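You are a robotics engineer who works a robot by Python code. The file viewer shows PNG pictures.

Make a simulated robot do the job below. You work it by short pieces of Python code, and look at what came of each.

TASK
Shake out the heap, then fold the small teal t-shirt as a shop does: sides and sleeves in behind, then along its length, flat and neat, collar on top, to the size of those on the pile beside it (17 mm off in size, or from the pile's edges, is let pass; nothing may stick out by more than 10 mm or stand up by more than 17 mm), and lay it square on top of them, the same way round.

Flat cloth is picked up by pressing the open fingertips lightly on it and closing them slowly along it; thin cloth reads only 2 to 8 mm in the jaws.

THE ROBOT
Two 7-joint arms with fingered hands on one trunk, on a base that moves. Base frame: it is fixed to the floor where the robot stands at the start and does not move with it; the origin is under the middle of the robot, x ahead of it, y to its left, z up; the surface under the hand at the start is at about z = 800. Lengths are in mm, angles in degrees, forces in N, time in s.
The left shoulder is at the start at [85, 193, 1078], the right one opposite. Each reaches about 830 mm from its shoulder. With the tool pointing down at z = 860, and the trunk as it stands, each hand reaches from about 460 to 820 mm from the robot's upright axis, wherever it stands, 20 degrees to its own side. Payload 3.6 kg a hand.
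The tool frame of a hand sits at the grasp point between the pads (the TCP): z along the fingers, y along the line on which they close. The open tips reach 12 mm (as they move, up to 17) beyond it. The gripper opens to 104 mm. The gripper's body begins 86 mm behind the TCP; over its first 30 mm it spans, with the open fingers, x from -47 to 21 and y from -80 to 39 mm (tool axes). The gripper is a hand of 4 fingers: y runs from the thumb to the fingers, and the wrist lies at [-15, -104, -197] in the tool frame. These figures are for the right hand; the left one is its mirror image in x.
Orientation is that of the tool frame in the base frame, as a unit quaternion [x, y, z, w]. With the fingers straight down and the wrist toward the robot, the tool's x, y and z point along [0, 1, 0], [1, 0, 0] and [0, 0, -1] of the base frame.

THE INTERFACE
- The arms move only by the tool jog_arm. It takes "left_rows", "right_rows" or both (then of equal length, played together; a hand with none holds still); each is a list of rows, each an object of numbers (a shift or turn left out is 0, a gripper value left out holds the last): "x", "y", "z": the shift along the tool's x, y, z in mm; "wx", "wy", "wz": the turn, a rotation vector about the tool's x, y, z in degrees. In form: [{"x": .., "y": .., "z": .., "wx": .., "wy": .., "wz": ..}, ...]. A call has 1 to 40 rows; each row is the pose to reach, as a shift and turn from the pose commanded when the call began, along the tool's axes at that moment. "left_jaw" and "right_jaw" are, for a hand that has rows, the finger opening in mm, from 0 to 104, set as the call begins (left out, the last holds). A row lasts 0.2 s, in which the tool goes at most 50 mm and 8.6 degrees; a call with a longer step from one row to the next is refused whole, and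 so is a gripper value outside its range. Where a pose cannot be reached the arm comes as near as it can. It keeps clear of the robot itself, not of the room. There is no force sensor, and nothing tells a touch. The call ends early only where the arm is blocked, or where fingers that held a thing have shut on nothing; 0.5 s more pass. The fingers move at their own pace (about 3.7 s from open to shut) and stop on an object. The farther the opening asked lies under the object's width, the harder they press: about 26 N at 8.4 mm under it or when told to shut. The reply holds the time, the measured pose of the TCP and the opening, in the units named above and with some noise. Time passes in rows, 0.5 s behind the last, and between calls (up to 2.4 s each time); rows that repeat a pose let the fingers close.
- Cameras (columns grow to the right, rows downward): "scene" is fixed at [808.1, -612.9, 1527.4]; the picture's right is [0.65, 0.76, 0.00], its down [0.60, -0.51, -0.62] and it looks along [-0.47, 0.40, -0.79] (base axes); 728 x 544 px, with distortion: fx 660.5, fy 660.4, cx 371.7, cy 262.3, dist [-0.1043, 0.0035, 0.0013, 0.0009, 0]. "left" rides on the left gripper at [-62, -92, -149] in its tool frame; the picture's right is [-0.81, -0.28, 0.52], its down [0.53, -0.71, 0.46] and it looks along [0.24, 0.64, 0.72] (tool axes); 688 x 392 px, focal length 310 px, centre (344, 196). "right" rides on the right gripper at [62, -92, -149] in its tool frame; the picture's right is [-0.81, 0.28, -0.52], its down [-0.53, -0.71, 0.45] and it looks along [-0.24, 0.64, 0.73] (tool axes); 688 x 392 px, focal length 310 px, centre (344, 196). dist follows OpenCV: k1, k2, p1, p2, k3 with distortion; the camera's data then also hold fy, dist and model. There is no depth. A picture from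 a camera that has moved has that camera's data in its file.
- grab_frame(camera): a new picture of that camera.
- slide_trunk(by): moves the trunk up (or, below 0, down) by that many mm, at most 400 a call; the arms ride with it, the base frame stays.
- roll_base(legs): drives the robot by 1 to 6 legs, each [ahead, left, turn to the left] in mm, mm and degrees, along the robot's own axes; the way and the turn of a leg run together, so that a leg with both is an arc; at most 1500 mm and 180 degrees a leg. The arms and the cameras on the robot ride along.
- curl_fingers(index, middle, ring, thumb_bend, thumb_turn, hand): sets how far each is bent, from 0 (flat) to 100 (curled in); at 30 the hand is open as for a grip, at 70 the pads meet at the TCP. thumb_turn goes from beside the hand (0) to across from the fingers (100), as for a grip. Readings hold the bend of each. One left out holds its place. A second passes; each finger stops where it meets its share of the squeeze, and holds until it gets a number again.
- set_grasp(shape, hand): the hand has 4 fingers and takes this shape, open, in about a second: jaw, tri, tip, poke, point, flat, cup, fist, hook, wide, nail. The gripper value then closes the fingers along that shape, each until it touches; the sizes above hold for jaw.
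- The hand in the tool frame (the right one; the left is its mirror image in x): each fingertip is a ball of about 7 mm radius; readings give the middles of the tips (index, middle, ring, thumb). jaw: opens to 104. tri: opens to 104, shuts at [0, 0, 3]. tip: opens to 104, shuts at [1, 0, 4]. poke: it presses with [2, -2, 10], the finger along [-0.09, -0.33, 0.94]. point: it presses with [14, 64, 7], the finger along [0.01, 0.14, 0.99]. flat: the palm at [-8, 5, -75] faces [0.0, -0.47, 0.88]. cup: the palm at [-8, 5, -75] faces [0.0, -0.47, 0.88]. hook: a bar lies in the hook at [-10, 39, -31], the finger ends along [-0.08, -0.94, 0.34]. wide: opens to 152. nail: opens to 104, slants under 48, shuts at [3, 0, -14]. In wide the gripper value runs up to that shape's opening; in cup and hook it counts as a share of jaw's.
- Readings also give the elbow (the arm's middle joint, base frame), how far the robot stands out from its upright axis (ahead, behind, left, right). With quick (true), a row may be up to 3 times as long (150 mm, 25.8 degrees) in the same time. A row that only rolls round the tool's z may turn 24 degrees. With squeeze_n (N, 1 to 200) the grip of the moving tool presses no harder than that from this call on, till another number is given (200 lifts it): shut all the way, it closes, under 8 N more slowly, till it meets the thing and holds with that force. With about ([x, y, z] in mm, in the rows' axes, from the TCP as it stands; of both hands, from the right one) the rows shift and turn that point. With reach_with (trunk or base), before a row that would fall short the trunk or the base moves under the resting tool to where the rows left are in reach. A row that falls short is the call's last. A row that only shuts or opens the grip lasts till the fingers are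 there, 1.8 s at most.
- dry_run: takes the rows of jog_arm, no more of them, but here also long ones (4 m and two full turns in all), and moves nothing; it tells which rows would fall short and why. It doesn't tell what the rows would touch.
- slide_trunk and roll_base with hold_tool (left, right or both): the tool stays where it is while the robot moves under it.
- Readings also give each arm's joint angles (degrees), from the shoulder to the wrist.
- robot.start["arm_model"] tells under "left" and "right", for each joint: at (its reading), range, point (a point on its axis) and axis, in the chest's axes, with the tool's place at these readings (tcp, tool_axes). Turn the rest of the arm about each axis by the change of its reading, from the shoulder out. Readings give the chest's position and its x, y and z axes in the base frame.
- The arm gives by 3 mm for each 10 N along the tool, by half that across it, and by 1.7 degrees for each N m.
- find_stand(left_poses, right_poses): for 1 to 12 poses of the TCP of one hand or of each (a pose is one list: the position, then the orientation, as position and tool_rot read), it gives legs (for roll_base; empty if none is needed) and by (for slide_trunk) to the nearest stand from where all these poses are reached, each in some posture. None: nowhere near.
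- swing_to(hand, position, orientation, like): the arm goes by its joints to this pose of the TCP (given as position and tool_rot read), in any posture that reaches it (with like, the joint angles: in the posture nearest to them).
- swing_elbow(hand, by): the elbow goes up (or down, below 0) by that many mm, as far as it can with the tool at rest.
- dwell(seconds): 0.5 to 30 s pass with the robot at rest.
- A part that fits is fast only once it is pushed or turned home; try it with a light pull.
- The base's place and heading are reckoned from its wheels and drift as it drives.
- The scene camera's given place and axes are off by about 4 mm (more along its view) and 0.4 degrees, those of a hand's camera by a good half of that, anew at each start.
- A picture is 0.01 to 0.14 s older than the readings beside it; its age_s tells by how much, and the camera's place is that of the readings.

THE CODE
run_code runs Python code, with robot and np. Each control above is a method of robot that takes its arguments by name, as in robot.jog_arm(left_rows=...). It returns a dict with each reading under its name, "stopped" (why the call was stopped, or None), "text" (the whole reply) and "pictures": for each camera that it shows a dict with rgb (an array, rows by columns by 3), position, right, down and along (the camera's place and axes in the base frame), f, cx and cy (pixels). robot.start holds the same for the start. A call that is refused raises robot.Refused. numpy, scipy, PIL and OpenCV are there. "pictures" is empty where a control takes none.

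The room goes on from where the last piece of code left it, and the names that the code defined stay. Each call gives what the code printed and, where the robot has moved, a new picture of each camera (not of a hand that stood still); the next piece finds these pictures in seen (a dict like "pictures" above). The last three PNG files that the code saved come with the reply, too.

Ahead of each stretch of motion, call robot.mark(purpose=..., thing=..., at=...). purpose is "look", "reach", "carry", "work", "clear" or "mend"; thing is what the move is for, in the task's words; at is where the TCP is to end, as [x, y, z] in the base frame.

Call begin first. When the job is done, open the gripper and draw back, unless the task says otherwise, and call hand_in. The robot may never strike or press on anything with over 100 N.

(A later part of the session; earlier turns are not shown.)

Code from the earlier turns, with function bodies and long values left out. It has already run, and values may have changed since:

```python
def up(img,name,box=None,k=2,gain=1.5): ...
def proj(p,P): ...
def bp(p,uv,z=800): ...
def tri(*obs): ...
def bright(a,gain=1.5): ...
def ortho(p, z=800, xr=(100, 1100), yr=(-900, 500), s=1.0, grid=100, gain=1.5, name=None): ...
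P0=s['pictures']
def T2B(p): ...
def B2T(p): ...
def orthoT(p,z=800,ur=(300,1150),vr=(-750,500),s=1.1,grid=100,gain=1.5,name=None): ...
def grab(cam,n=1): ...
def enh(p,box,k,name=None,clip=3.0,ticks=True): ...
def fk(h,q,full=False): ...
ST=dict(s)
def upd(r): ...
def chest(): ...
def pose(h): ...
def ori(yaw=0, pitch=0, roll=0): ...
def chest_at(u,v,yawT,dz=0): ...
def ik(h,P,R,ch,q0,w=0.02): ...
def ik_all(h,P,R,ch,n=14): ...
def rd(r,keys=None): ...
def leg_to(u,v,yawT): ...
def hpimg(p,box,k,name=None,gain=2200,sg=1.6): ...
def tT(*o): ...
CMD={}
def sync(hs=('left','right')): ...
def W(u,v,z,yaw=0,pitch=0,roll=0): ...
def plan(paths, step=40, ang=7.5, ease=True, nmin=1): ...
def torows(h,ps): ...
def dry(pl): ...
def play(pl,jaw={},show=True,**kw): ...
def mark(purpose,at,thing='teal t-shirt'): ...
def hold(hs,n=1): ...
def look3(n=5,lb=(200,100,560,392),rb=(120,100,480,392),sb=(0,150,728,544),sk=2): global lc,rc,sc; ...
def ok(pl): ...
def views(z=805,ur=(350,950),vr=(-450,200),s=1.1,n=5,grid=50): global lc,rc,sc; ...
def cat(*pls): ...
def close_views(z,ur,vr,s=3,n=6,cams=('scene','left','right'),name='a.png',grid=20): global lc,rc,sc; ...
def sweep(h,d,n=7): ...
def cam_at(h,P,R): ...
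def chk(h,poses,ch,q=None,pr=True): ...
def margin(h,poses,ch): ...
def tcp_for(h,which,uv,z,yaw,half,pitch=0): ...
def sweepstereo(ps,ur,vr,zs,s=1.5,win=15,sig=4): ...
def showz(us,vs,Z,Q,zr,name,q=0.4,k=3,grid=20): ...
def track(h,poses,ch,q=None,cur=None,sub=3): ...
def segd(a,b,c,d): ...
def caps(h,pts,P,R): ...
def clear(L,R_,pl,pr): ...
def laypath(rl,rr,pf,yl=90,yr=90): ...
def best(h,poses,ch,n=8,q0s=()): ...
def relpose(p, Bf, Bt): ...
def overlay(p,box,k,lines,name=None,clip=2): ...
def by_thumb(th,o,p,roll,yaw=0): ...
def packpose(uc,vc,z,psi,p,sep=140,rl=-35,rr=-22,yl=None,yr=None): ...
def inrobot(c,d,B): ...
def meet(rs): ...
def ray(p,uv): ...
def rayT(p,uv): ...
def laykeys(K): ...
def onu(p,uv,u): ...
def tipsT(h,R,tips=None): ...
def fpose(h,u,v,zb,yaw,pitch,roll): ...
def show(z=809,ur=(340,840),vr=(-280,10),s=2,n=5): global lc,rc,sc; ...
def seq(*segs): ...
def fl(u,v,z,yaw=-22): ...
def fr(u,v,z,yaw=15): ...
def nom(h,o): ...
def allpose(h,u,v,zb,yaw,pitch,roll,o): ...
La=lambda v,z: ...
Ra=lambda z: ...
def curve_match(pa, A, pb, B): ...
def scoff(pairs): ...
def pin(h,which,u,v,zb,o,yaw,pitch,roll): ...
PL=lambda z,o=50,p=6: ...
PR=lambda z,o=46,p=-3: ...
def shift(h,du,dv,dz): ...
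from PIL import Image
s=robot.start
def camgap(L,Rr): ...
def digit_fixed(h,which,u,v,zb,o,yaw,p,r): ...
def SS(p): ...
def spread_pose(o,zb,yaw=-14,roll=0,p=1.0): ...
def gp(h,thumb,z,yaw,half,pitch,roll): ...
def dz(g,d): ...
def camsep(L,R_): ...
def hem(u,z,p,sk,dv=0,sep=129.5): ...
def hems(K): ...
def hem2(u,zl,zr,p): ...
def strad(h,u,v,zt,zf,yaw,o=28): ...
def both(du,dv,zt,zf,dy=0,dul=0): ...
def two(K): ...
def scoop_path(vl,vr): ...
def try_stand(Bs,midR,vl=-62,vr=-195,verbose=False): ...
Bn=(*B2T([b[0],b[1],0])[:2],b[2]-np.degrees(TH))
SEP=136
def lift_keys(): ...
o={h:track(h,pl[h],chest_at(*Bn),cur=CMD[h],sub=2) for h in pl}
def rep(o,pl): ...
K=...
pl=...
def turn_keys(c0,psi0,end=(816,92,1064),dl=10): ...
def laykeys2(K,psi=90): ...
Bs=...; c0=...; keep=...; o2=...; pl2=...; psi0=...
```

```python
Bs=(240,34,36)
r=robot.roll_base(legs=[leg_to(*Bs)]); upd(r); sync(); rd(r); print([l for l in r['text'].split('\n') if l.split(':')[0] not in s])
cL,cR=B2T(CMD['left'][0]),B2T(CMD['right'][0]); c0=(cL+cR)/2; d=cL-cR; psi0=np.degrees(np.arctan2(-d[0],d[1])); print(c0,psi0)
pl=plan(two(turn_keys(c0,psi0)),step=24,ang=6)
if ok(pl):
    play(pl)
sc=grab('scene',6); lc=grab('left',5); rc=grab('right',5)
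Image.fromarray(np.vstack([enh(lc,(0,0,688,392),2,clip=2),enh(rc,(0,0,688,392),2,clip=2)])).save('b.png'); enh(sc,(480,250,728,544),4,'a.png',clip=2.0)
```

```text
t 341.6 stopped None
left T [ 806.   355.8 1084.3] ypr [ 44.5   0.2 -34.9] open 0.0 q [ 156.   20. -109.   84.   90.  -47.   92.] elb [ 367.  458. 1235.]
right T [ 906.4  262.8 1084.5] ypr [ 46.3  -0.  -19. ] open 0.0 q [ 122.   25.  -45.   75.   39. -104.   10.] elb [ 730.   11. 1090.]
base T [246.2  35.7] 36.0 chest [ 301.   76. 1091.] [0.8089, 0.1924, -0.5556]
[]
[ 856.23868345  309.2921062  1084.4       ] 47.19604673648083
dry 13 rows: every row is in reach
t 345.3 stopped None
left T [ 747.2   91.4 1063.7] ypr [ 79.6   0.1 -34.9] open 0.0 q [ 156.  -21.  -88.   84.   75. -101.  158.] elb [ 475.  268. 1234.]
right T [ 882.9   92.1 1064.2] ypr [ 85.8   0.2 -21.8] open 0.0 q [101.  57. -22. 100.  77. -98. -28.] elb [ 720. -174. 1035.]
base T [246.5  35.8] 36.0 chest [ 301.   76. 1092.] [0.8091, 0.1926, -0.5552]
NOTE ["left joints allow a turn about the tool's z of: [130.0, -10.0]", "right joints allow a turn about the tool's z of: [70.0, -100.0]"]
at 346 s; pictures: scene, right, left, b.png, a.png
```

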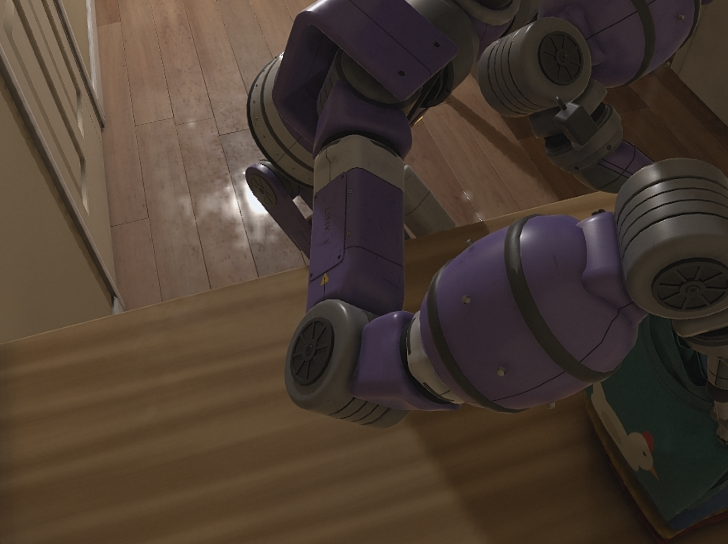

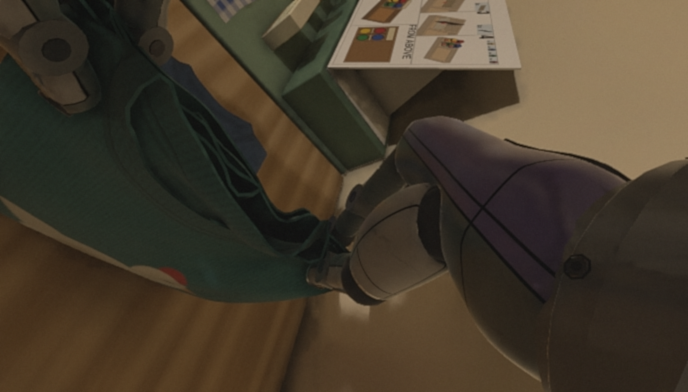

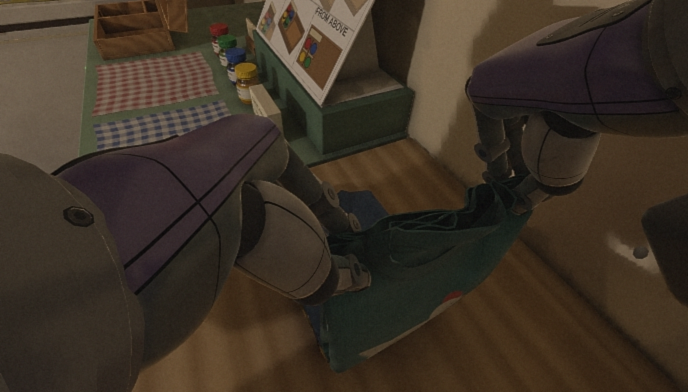

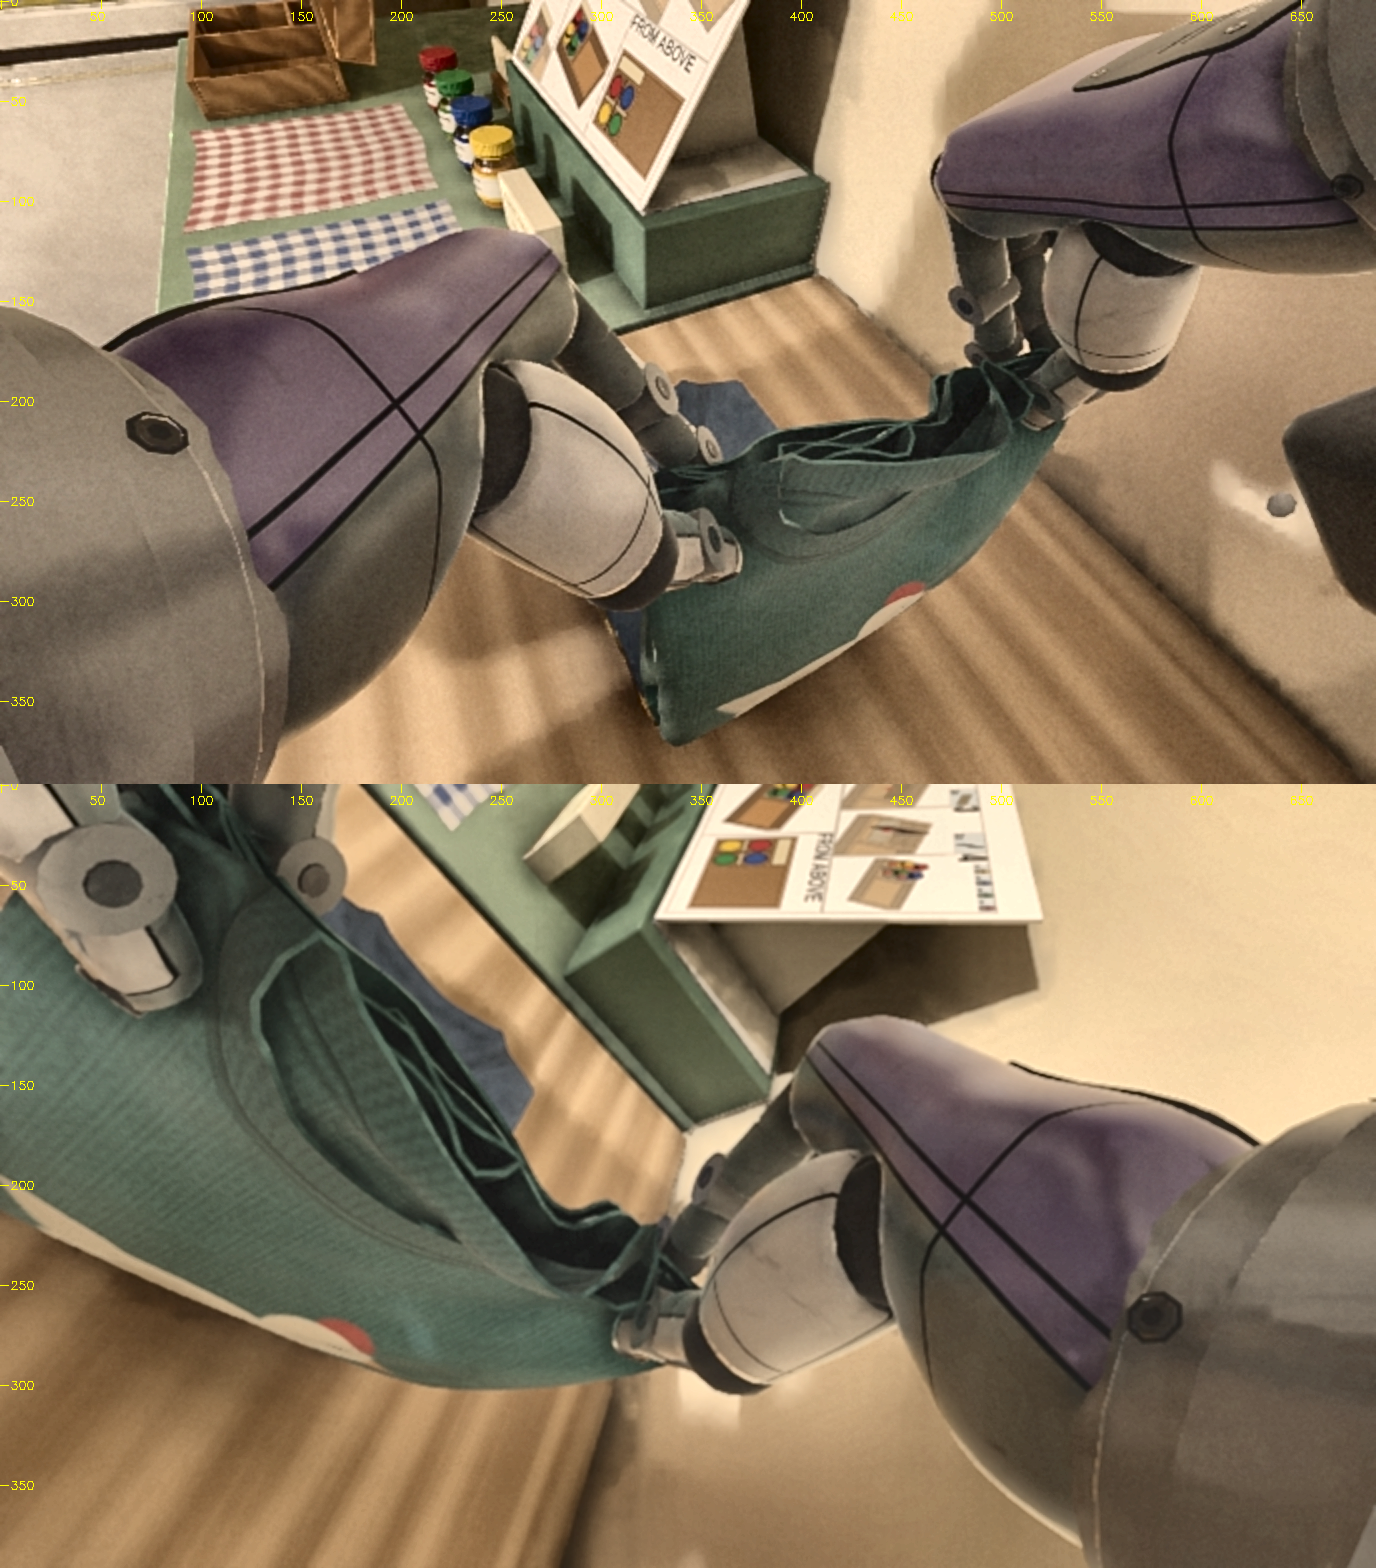

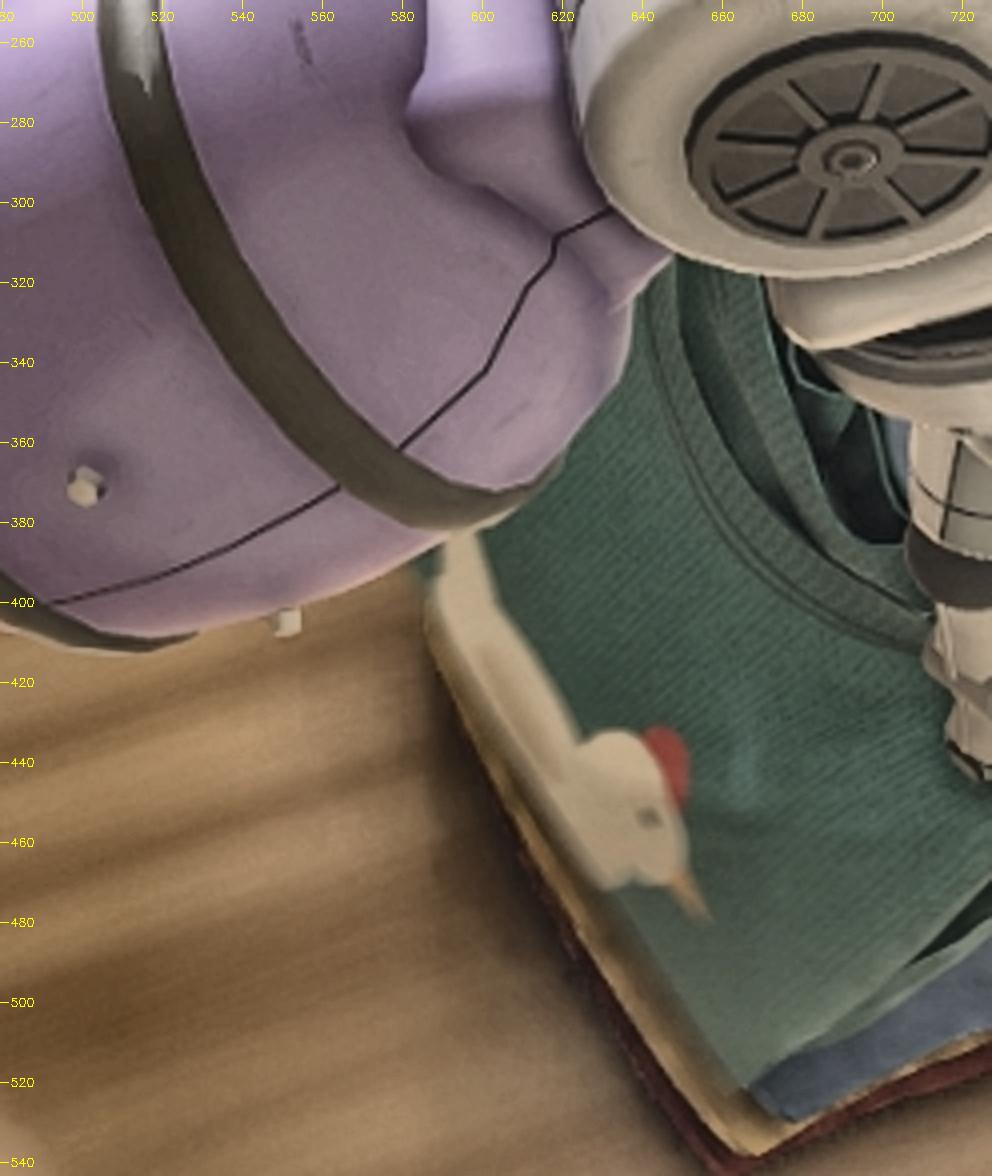

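```python
S=SS(sc)
print('far neck tip',tT((lc,(367,190)),(rc,(249,122))))
for nm,p,uv in [('far neck rc',rc,(249,122)),('far shoulder rc',rc,(266,152)),('near neck rc',rc,(187,62)),('far neck lc',lc,(367,190))]:
    print(nm,[B2T(bp(p,uv,z)).round(0).tolist() for z in (840,850)])
print('near bottom corner',tT((lc,(338,372)),(S,(582,392))))
print('beak tip',tT((lc,(461,296)),(S,(657,480))))
print('tail tip lc',[B2T(bp(lc,(359,355),z)).round(0).tolist() for z in (900,920,940)])
print('far bottom corner',[B2T(bp(S,(666,521),z)).round(0).tolist() for z in (870,880,890,900)])
print('blue far fold corner',[B2T(bp(S,(676,529),z)).round(0).tolist() for z in (845,850)])
print('blue near edge lc',[[B2T(bp(lc,uv,z)).round(0).tolist() for z in (845,)] for uv in [(303,305),(312,330),(322,352),(328,362)]])
lines=[([B2T(pose(h)[0]+pose(h)[1].apply(t)) for t in ST[h+'_fingertips']],(255,0,0)) for h in ('left','right')]
overlay(S,(560,360,728,544),6,lines,'s.png')
enh(lc,(280,280,420,392),8,'l.png')
```

```text
far neck tip (array([818.5, 183.3, 996.7]), array([2.6, 2.6]))
far neck rc [[862.0, 327.0, 840.0], [859.0, 318.0, 850.0]]
far shoulder rc [[906.0, 308.0, 840.0], [902.0, 299.0, 850.0]]
near neck rc [[760.0, 325.0, 840.0], [760.0, 316.0, 850.0]]
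far neck lc [[908.0, 313.0, 840.0], [902.0, 305.0, 850.0]]
near bottom corner (array([738.6,  76.3, 872.8]), array([0.6, 0.6]))
beak tip (array([866.8,  69.7, 936. ]), array([2., 2.]))
tail tip lc [[760.0, 76.0, 900.0], [756.0, 71.0, 920.0], [752.0, 67.0, 940.0]]
far bottom corner [[893.0, 89.0, 870.0], [895.0, 84.0, 880.0], [896.0, 79.0, 890.0], [898.0, 73.0, 900.0]]
blue far fold corner [[901.0, 107.0, 845.0], [902.0, 105.0, 850.0]]
blue near edge lc [[[735.0, 168.0, 845.0]], [[734.0, 135.0, 845.0]], [[735.0, 108.0, 845.0]], [[737.0, 96.0, 845.0]]]
at 346 s; pictures: s.png, l.png
```

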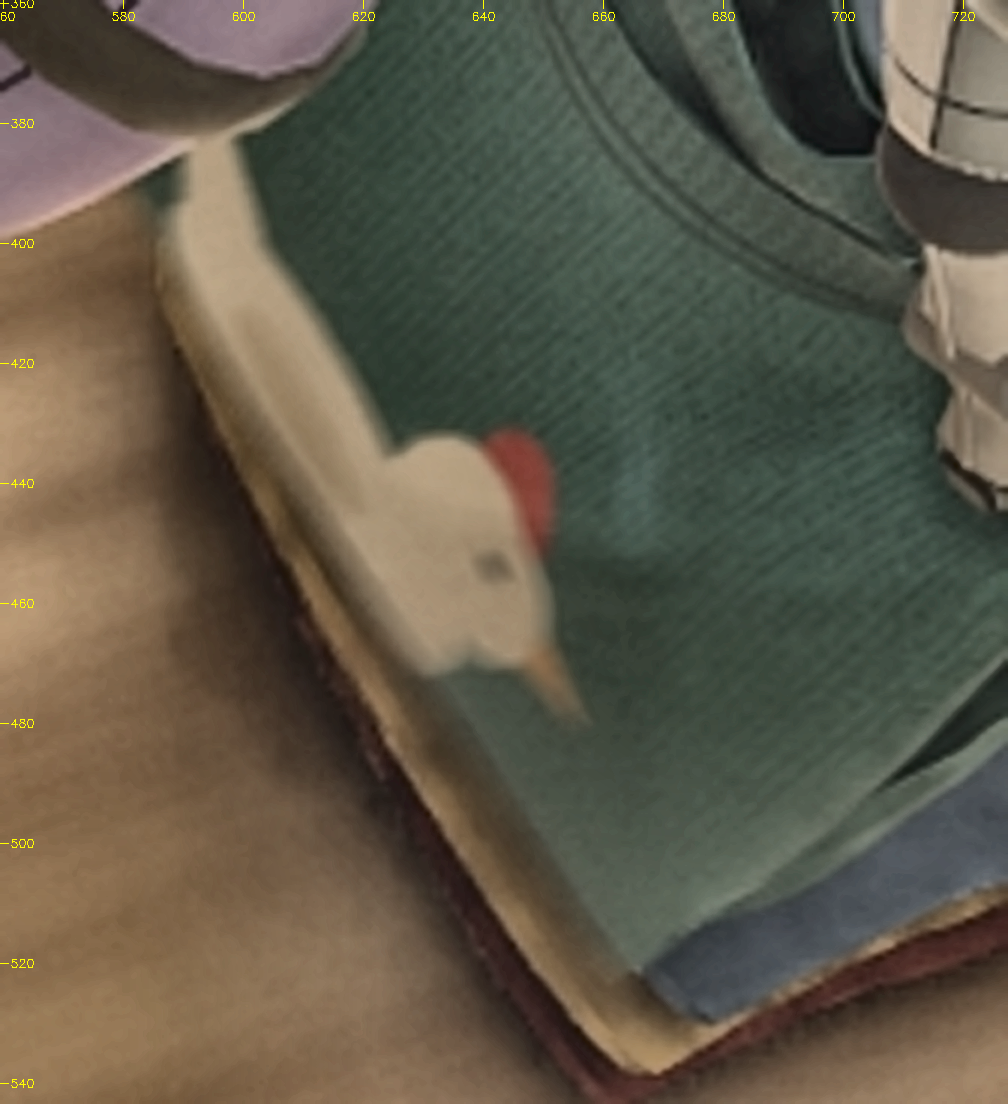

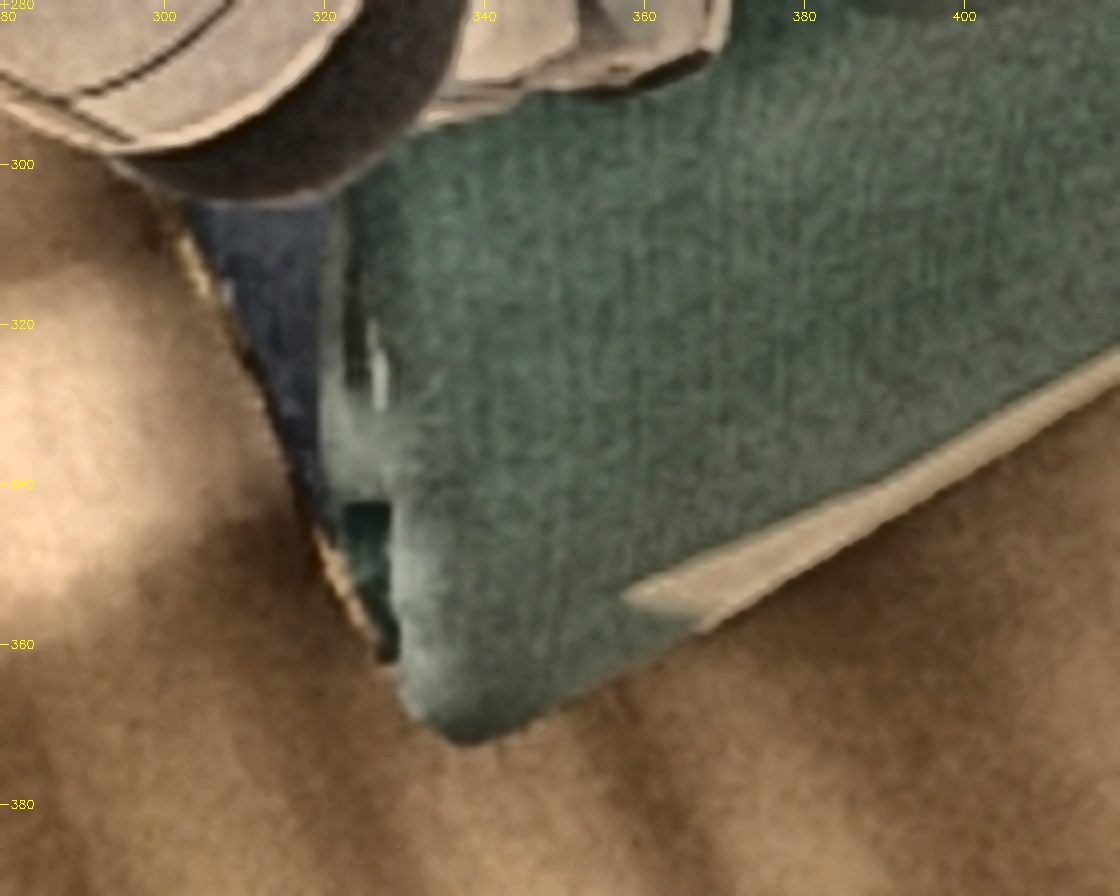

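```python
def lay(K): return [packpose(u,v,z,ps,p,sep=SEP,yl=ps-10+2*min(1,-p/30),yr=ps-4+min(1,-p/30)) for u,v,z,p,ps in K]
K1=[(819,94,1038,-2,90),(819,111,1021,-7,90.5),(818,147,1004,-16,91),(817,191,972,-28,91.5),(816,226,934,-39,91.5),(815,247,911,-44,91.5)]
K2=[(813.5,266,893,-48,91.5)]
pl=plan(two(lay(K1+K2)),step=18,ang=6); ok(pl)
pl=plan(two(lay(K1)),step=17,ang=6)
if ok(pl):
    mark('carry',lay(K2)[0][1][0],'folded teal t-shirt')
    play(pl)
    sc=grab('scene',6); lc=grab('left',5); rc=grab('right',5)
    Image.fromarray(np.vstack([enh(lc,(0,0,688,392),2,clip=2),enh(rc,(0,0,688,392),2,clip=2)])).save('b.png'); enh(sc,(540,300,728,544),5,'a.png',clip=2.0)
```

```text
dry 16 rows: every row is in reach
dry 15 rows: every row is in reach
t 349.0 stopped None
left T [746.  244.1 911.1] ypr [ 83.1 -44.1 -35. ] open 0.0 q [125.  19. -89. 101.  74. -69. 156.] elb [ 406.  480. 1088.]
right T [882.  247.9 911.4] ypr [ 88.1 -43.8 -22.5] open 0.0 q [ 115.   19.  -63.   61.   51. -106.  -35.] elb [ 717.   45. 1047.]
base T [246.5  35.8] 36.0 chest [ 301.   76. 1092.] [0.8093, 0.1927, -0.5548]
NOTE ["left joints allow a turn about the tool's z of: [360.0, -90.0]", "right joints allow a turn about the tool's z of: [30.0, -30.0]"]
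at 349 s; pictures: scene, right, left, b.png, a.png
```

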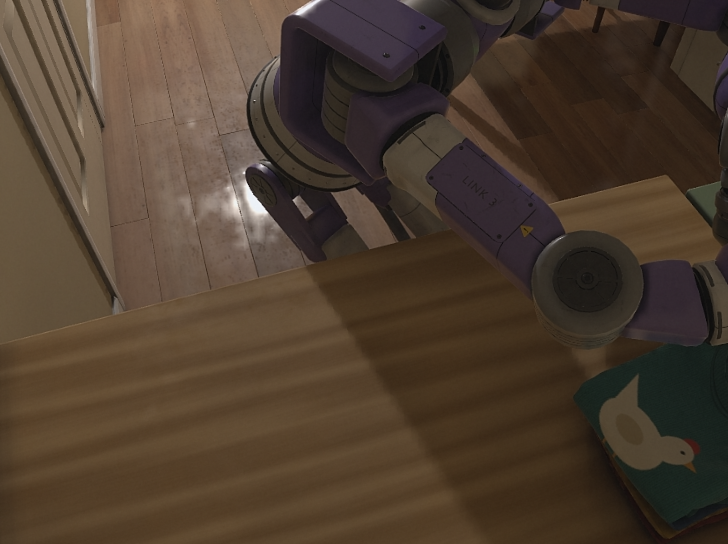

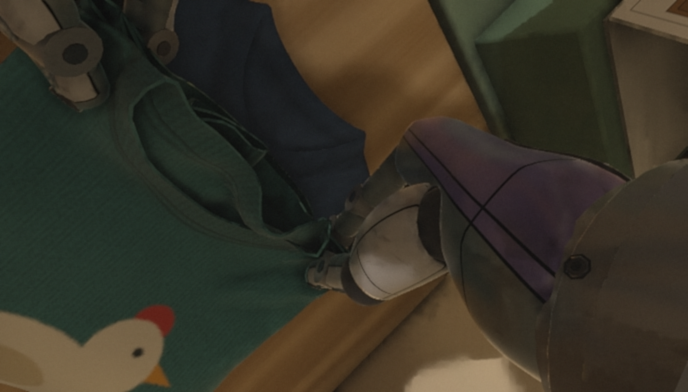

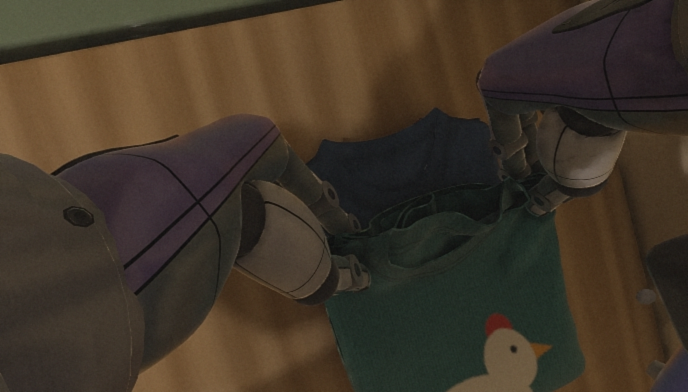

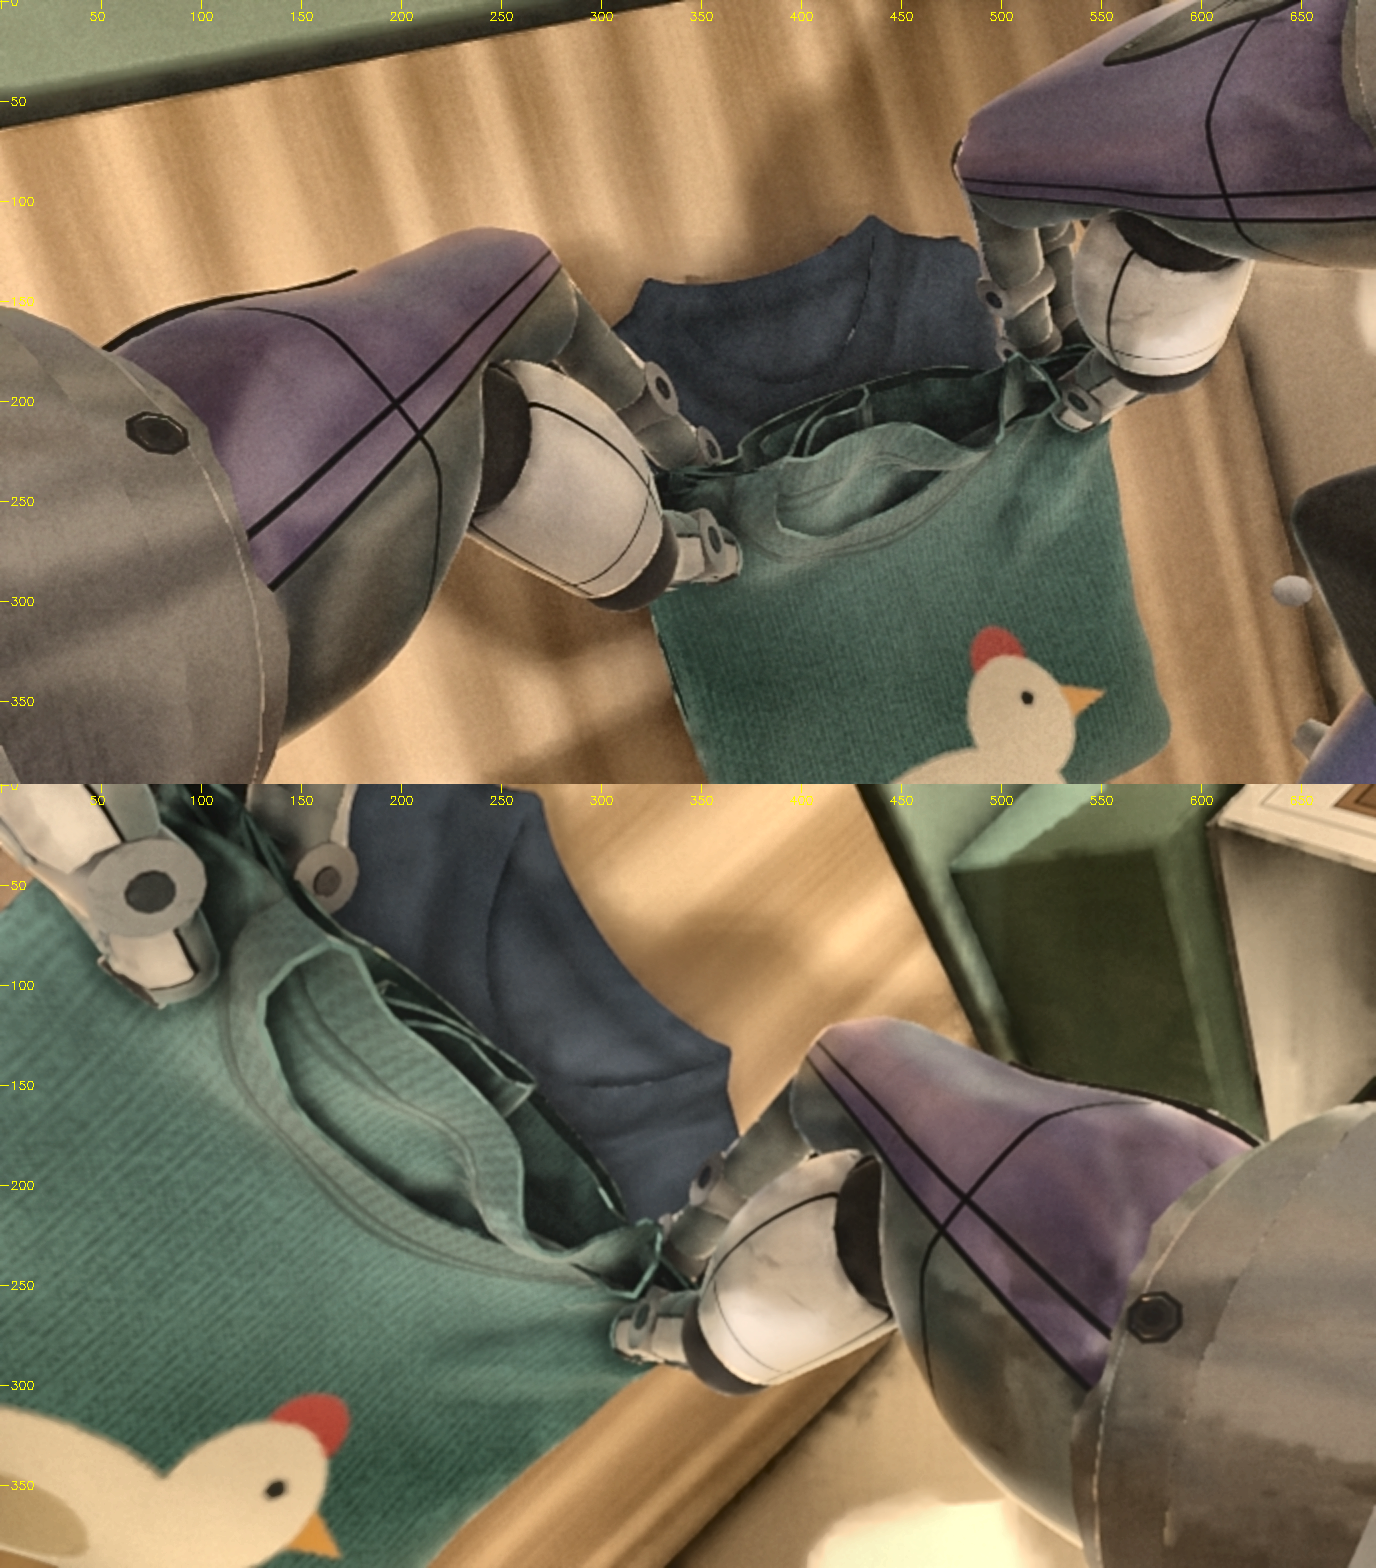

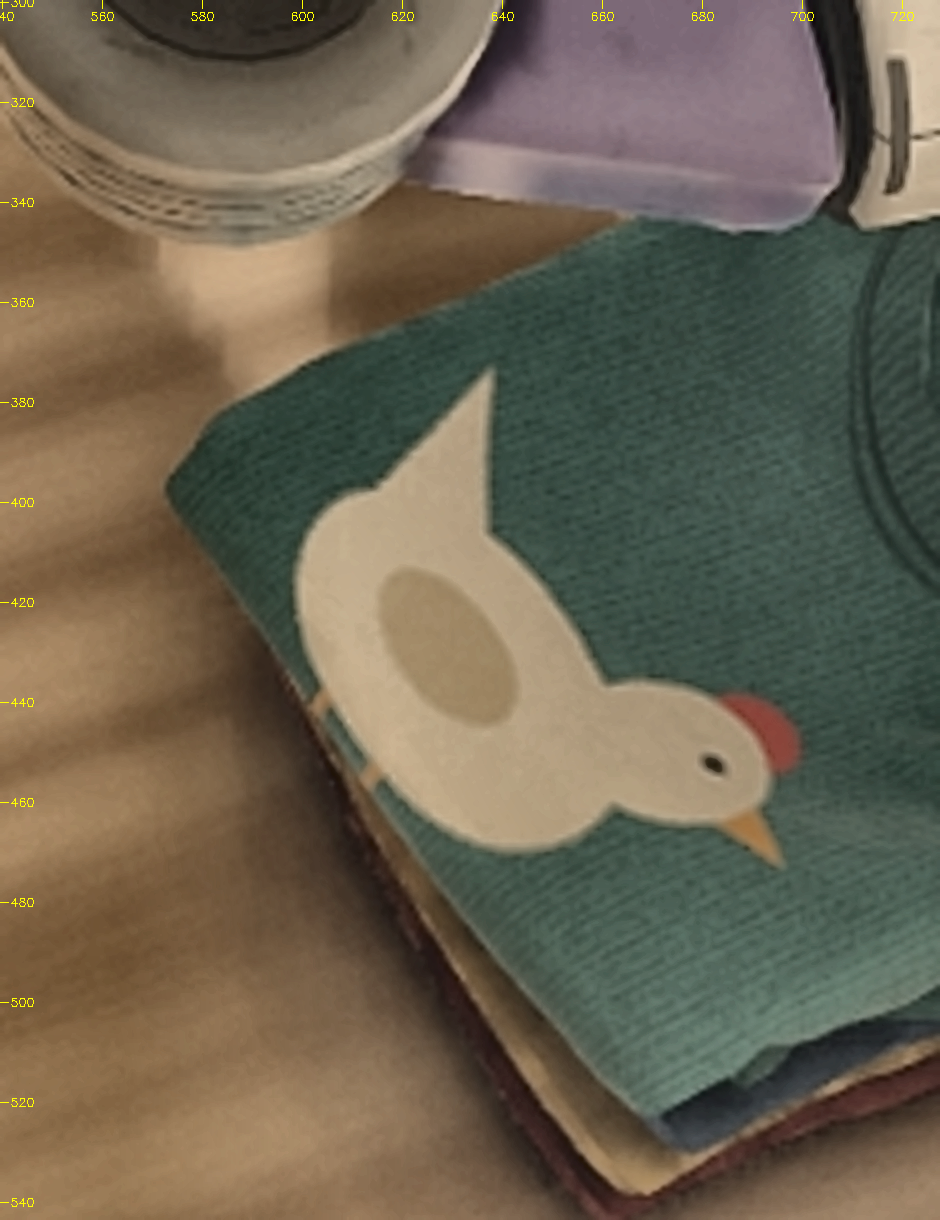

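```python
S=SS(sc)
print('blue far neck',tT((lc,(435,107)),(rc,(364,131))))
print('blue near neck',tT((lc,(323,139)),(rc,(268,4))))
print('eye',tT((lc,(513,348)),(rc,(138,352)),(S,(682,452.5))),tT((lc,(513,348)),(rc,(138,352))))
print('beak',tT((lc,(552,345)),(S,(696,473))),tT((lc,(552,345)),(rc,(170,387))))
print('far fold corner',tT((lc,(584,372)),(S,(671,523))))
print('near fold corner',[B2T(bp(S,(572.5,397),z)).round(0).tolist() for z in (850,860,870,880)])
print('fold mid',[B2T(bp(S,(614,457),z)).round(0).tolist() for z in (850,860,870,880)])
print('near edge',[B2T(bp(S,(620,365),z)).round(0).tolist() for z in (860,870,880)],[B2T(bp(lc,(347,375),z)).round(0).tolist() for z in (860,870,880)])
print('blue far shoulder',[B2T(bp(lc,(485,120),z)).round(0).tolist() for z in (845,850)])
Image.fromarray(np.hstack([orthoT(p,z=z,ur=(690,950),vr=(50,350),s=2,grid=20,gain=2.6) for p,z in ((S,868),(lc,872),(rc,872))])).save('a.png')
print(type(P0))
```

```text
blue far neck (array([867.1, 322.6, 841.4]), array([1.2, 1.2]))
blue near neck (array([763.4, 320.1, 844.9]), array([1.4, 1.4]))
eye (array([844.6, 131.5, 895. ]), array([2.6, 1.5, 2.9])) (array([843.8, 135.3, 898.8]), array([1.5, 1.5]))
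beak (array([869.3, 128.5, 902.7]), array([2.5, 2.5])) (array([867. , 133.3, 909.7]), array([1.8, 1.8]))
far fold corner (array([902. ,  84.3, 889.9]), array([3.1, 3.1]))
near fold corner [[732.0, 74.0, 850.0], [736.0, 69.0, 860.0], [739.0, 64.0, 870.0], [743.0, 59.0, 880.0]]
fold mid [[811.0, 82.0, 850.0], [813.0, 78.0, 860.0], [816.0, 73.0, 870.0], [819.0, 68.0, 880.0]]
near edge [[717.0, 142.0, 860.0], [721.0, 136.0, 870.0], [725.0, 130.0, 880.0]] [[727.0, 144.0, 860.0], [727.0, 150.0, 870.0], [726.0, 157.0, 880.0]]
blue far shoulder [[910.0, 301.0, 845.0], [906.0, 301.0, 850.0]]
<class 'dict'>
at 349 s; pictures: a.png
```

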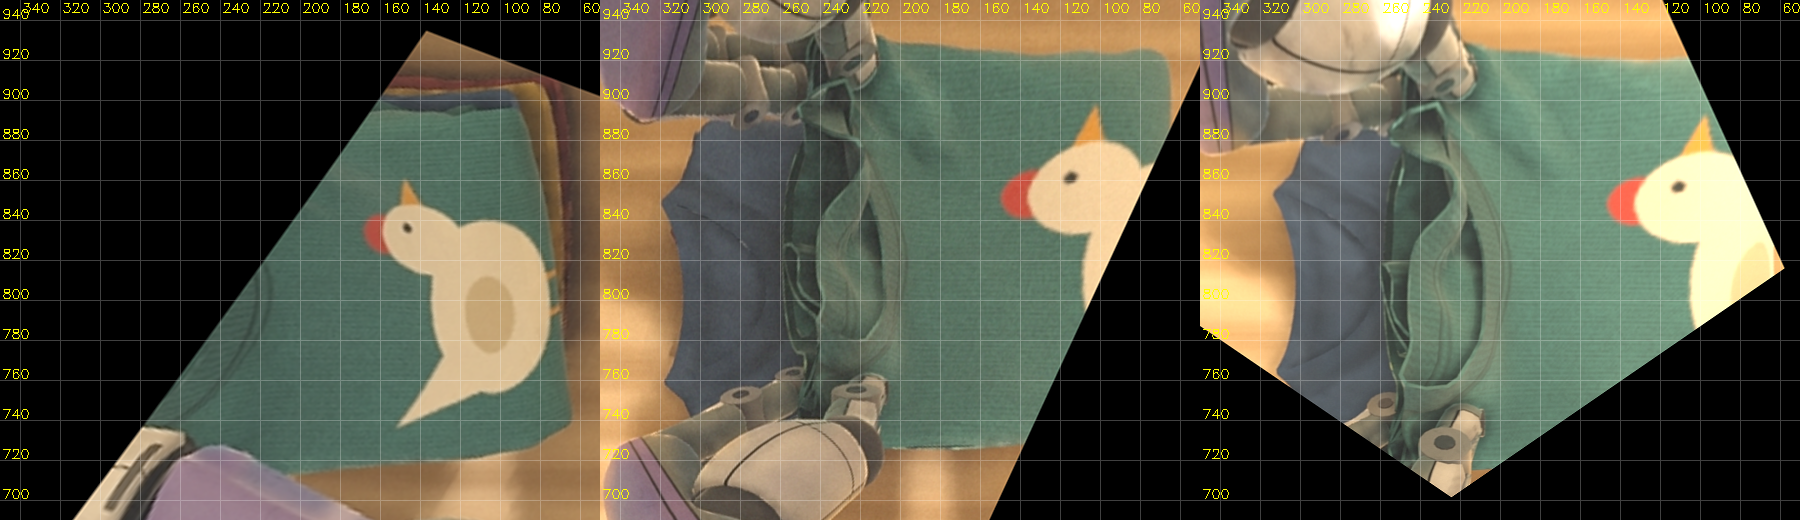

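```python
K2=[(817,260,902,-46,91.2),(819,273,888,-48,91)]
pl=plan(two(lay(K2)),step=8,ang=5)
for h in pl: print(h,(tipsT(h,pl[h][-1][1])+B2T(pl[h][-1][0])).round(0).tolist())
if ok(pl):
    play(pl)
    sc=grab('scene',6); lc=grab('left',5); rc=grab('right',5); S=SS(sc)
    Image.fromarray(np.vstack([enh(lc,(0,0,688,392),2,clip=2),enh(rc,(0,0,688,392),2,clip=2)])).save('b.png'); enh(sc,(540,300,728,544),5,'s.png',clip=2.0)
    Image.fromarray(np.hstack([orthoT(p,z=z,ur=(690,950),vr=(50,350),s=2,grid=20,gain=2.6) for p,z in ((S,865),(lc,872),(rc,872))])).save('a.png')
```

```text
left [[759.0, 274.0, 885.0], [742.0, 267.0, 876.0], [727.0, 262.0, 877.0], [751.0, 260.0, 895.0]]
right [[882.0, 272.0, 879.0], [898.0, 275.0, 887.0], [913.0, 281.0, 895.0], [884.0, 262.0, 893.0]]
dry 6 rows: every row is in reach
t 353.5 stopped None
left T [750.4 271.1 888.2] ypr [ 82.6 -48.1 -35.3] open 0.0 q [121.  23. -90.  98.  76. -64. 149.] elb [ 391.  492. 1070.]
right T [886.6 273.9 888. ] ypr [ 88.  -47.8 -22.3] open 0.0 q [ 116.    9.  -66.   45.   48. -101.  -39.] elb [ 694.   91. 1052.]
base T [246.5  35.8] 36.0 chest [ 301.   76. 1092.] [0.8095, 0.1926, -0.5546]
NOTE ["left joints allow a turn about the tool's z of: [360.0, -90.0]", "right joints allow a turn about the tool's z of: [30.0, -10.0]"]
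at 354 s; pictures: scene, right, left, b.png, s.png, a.png
```

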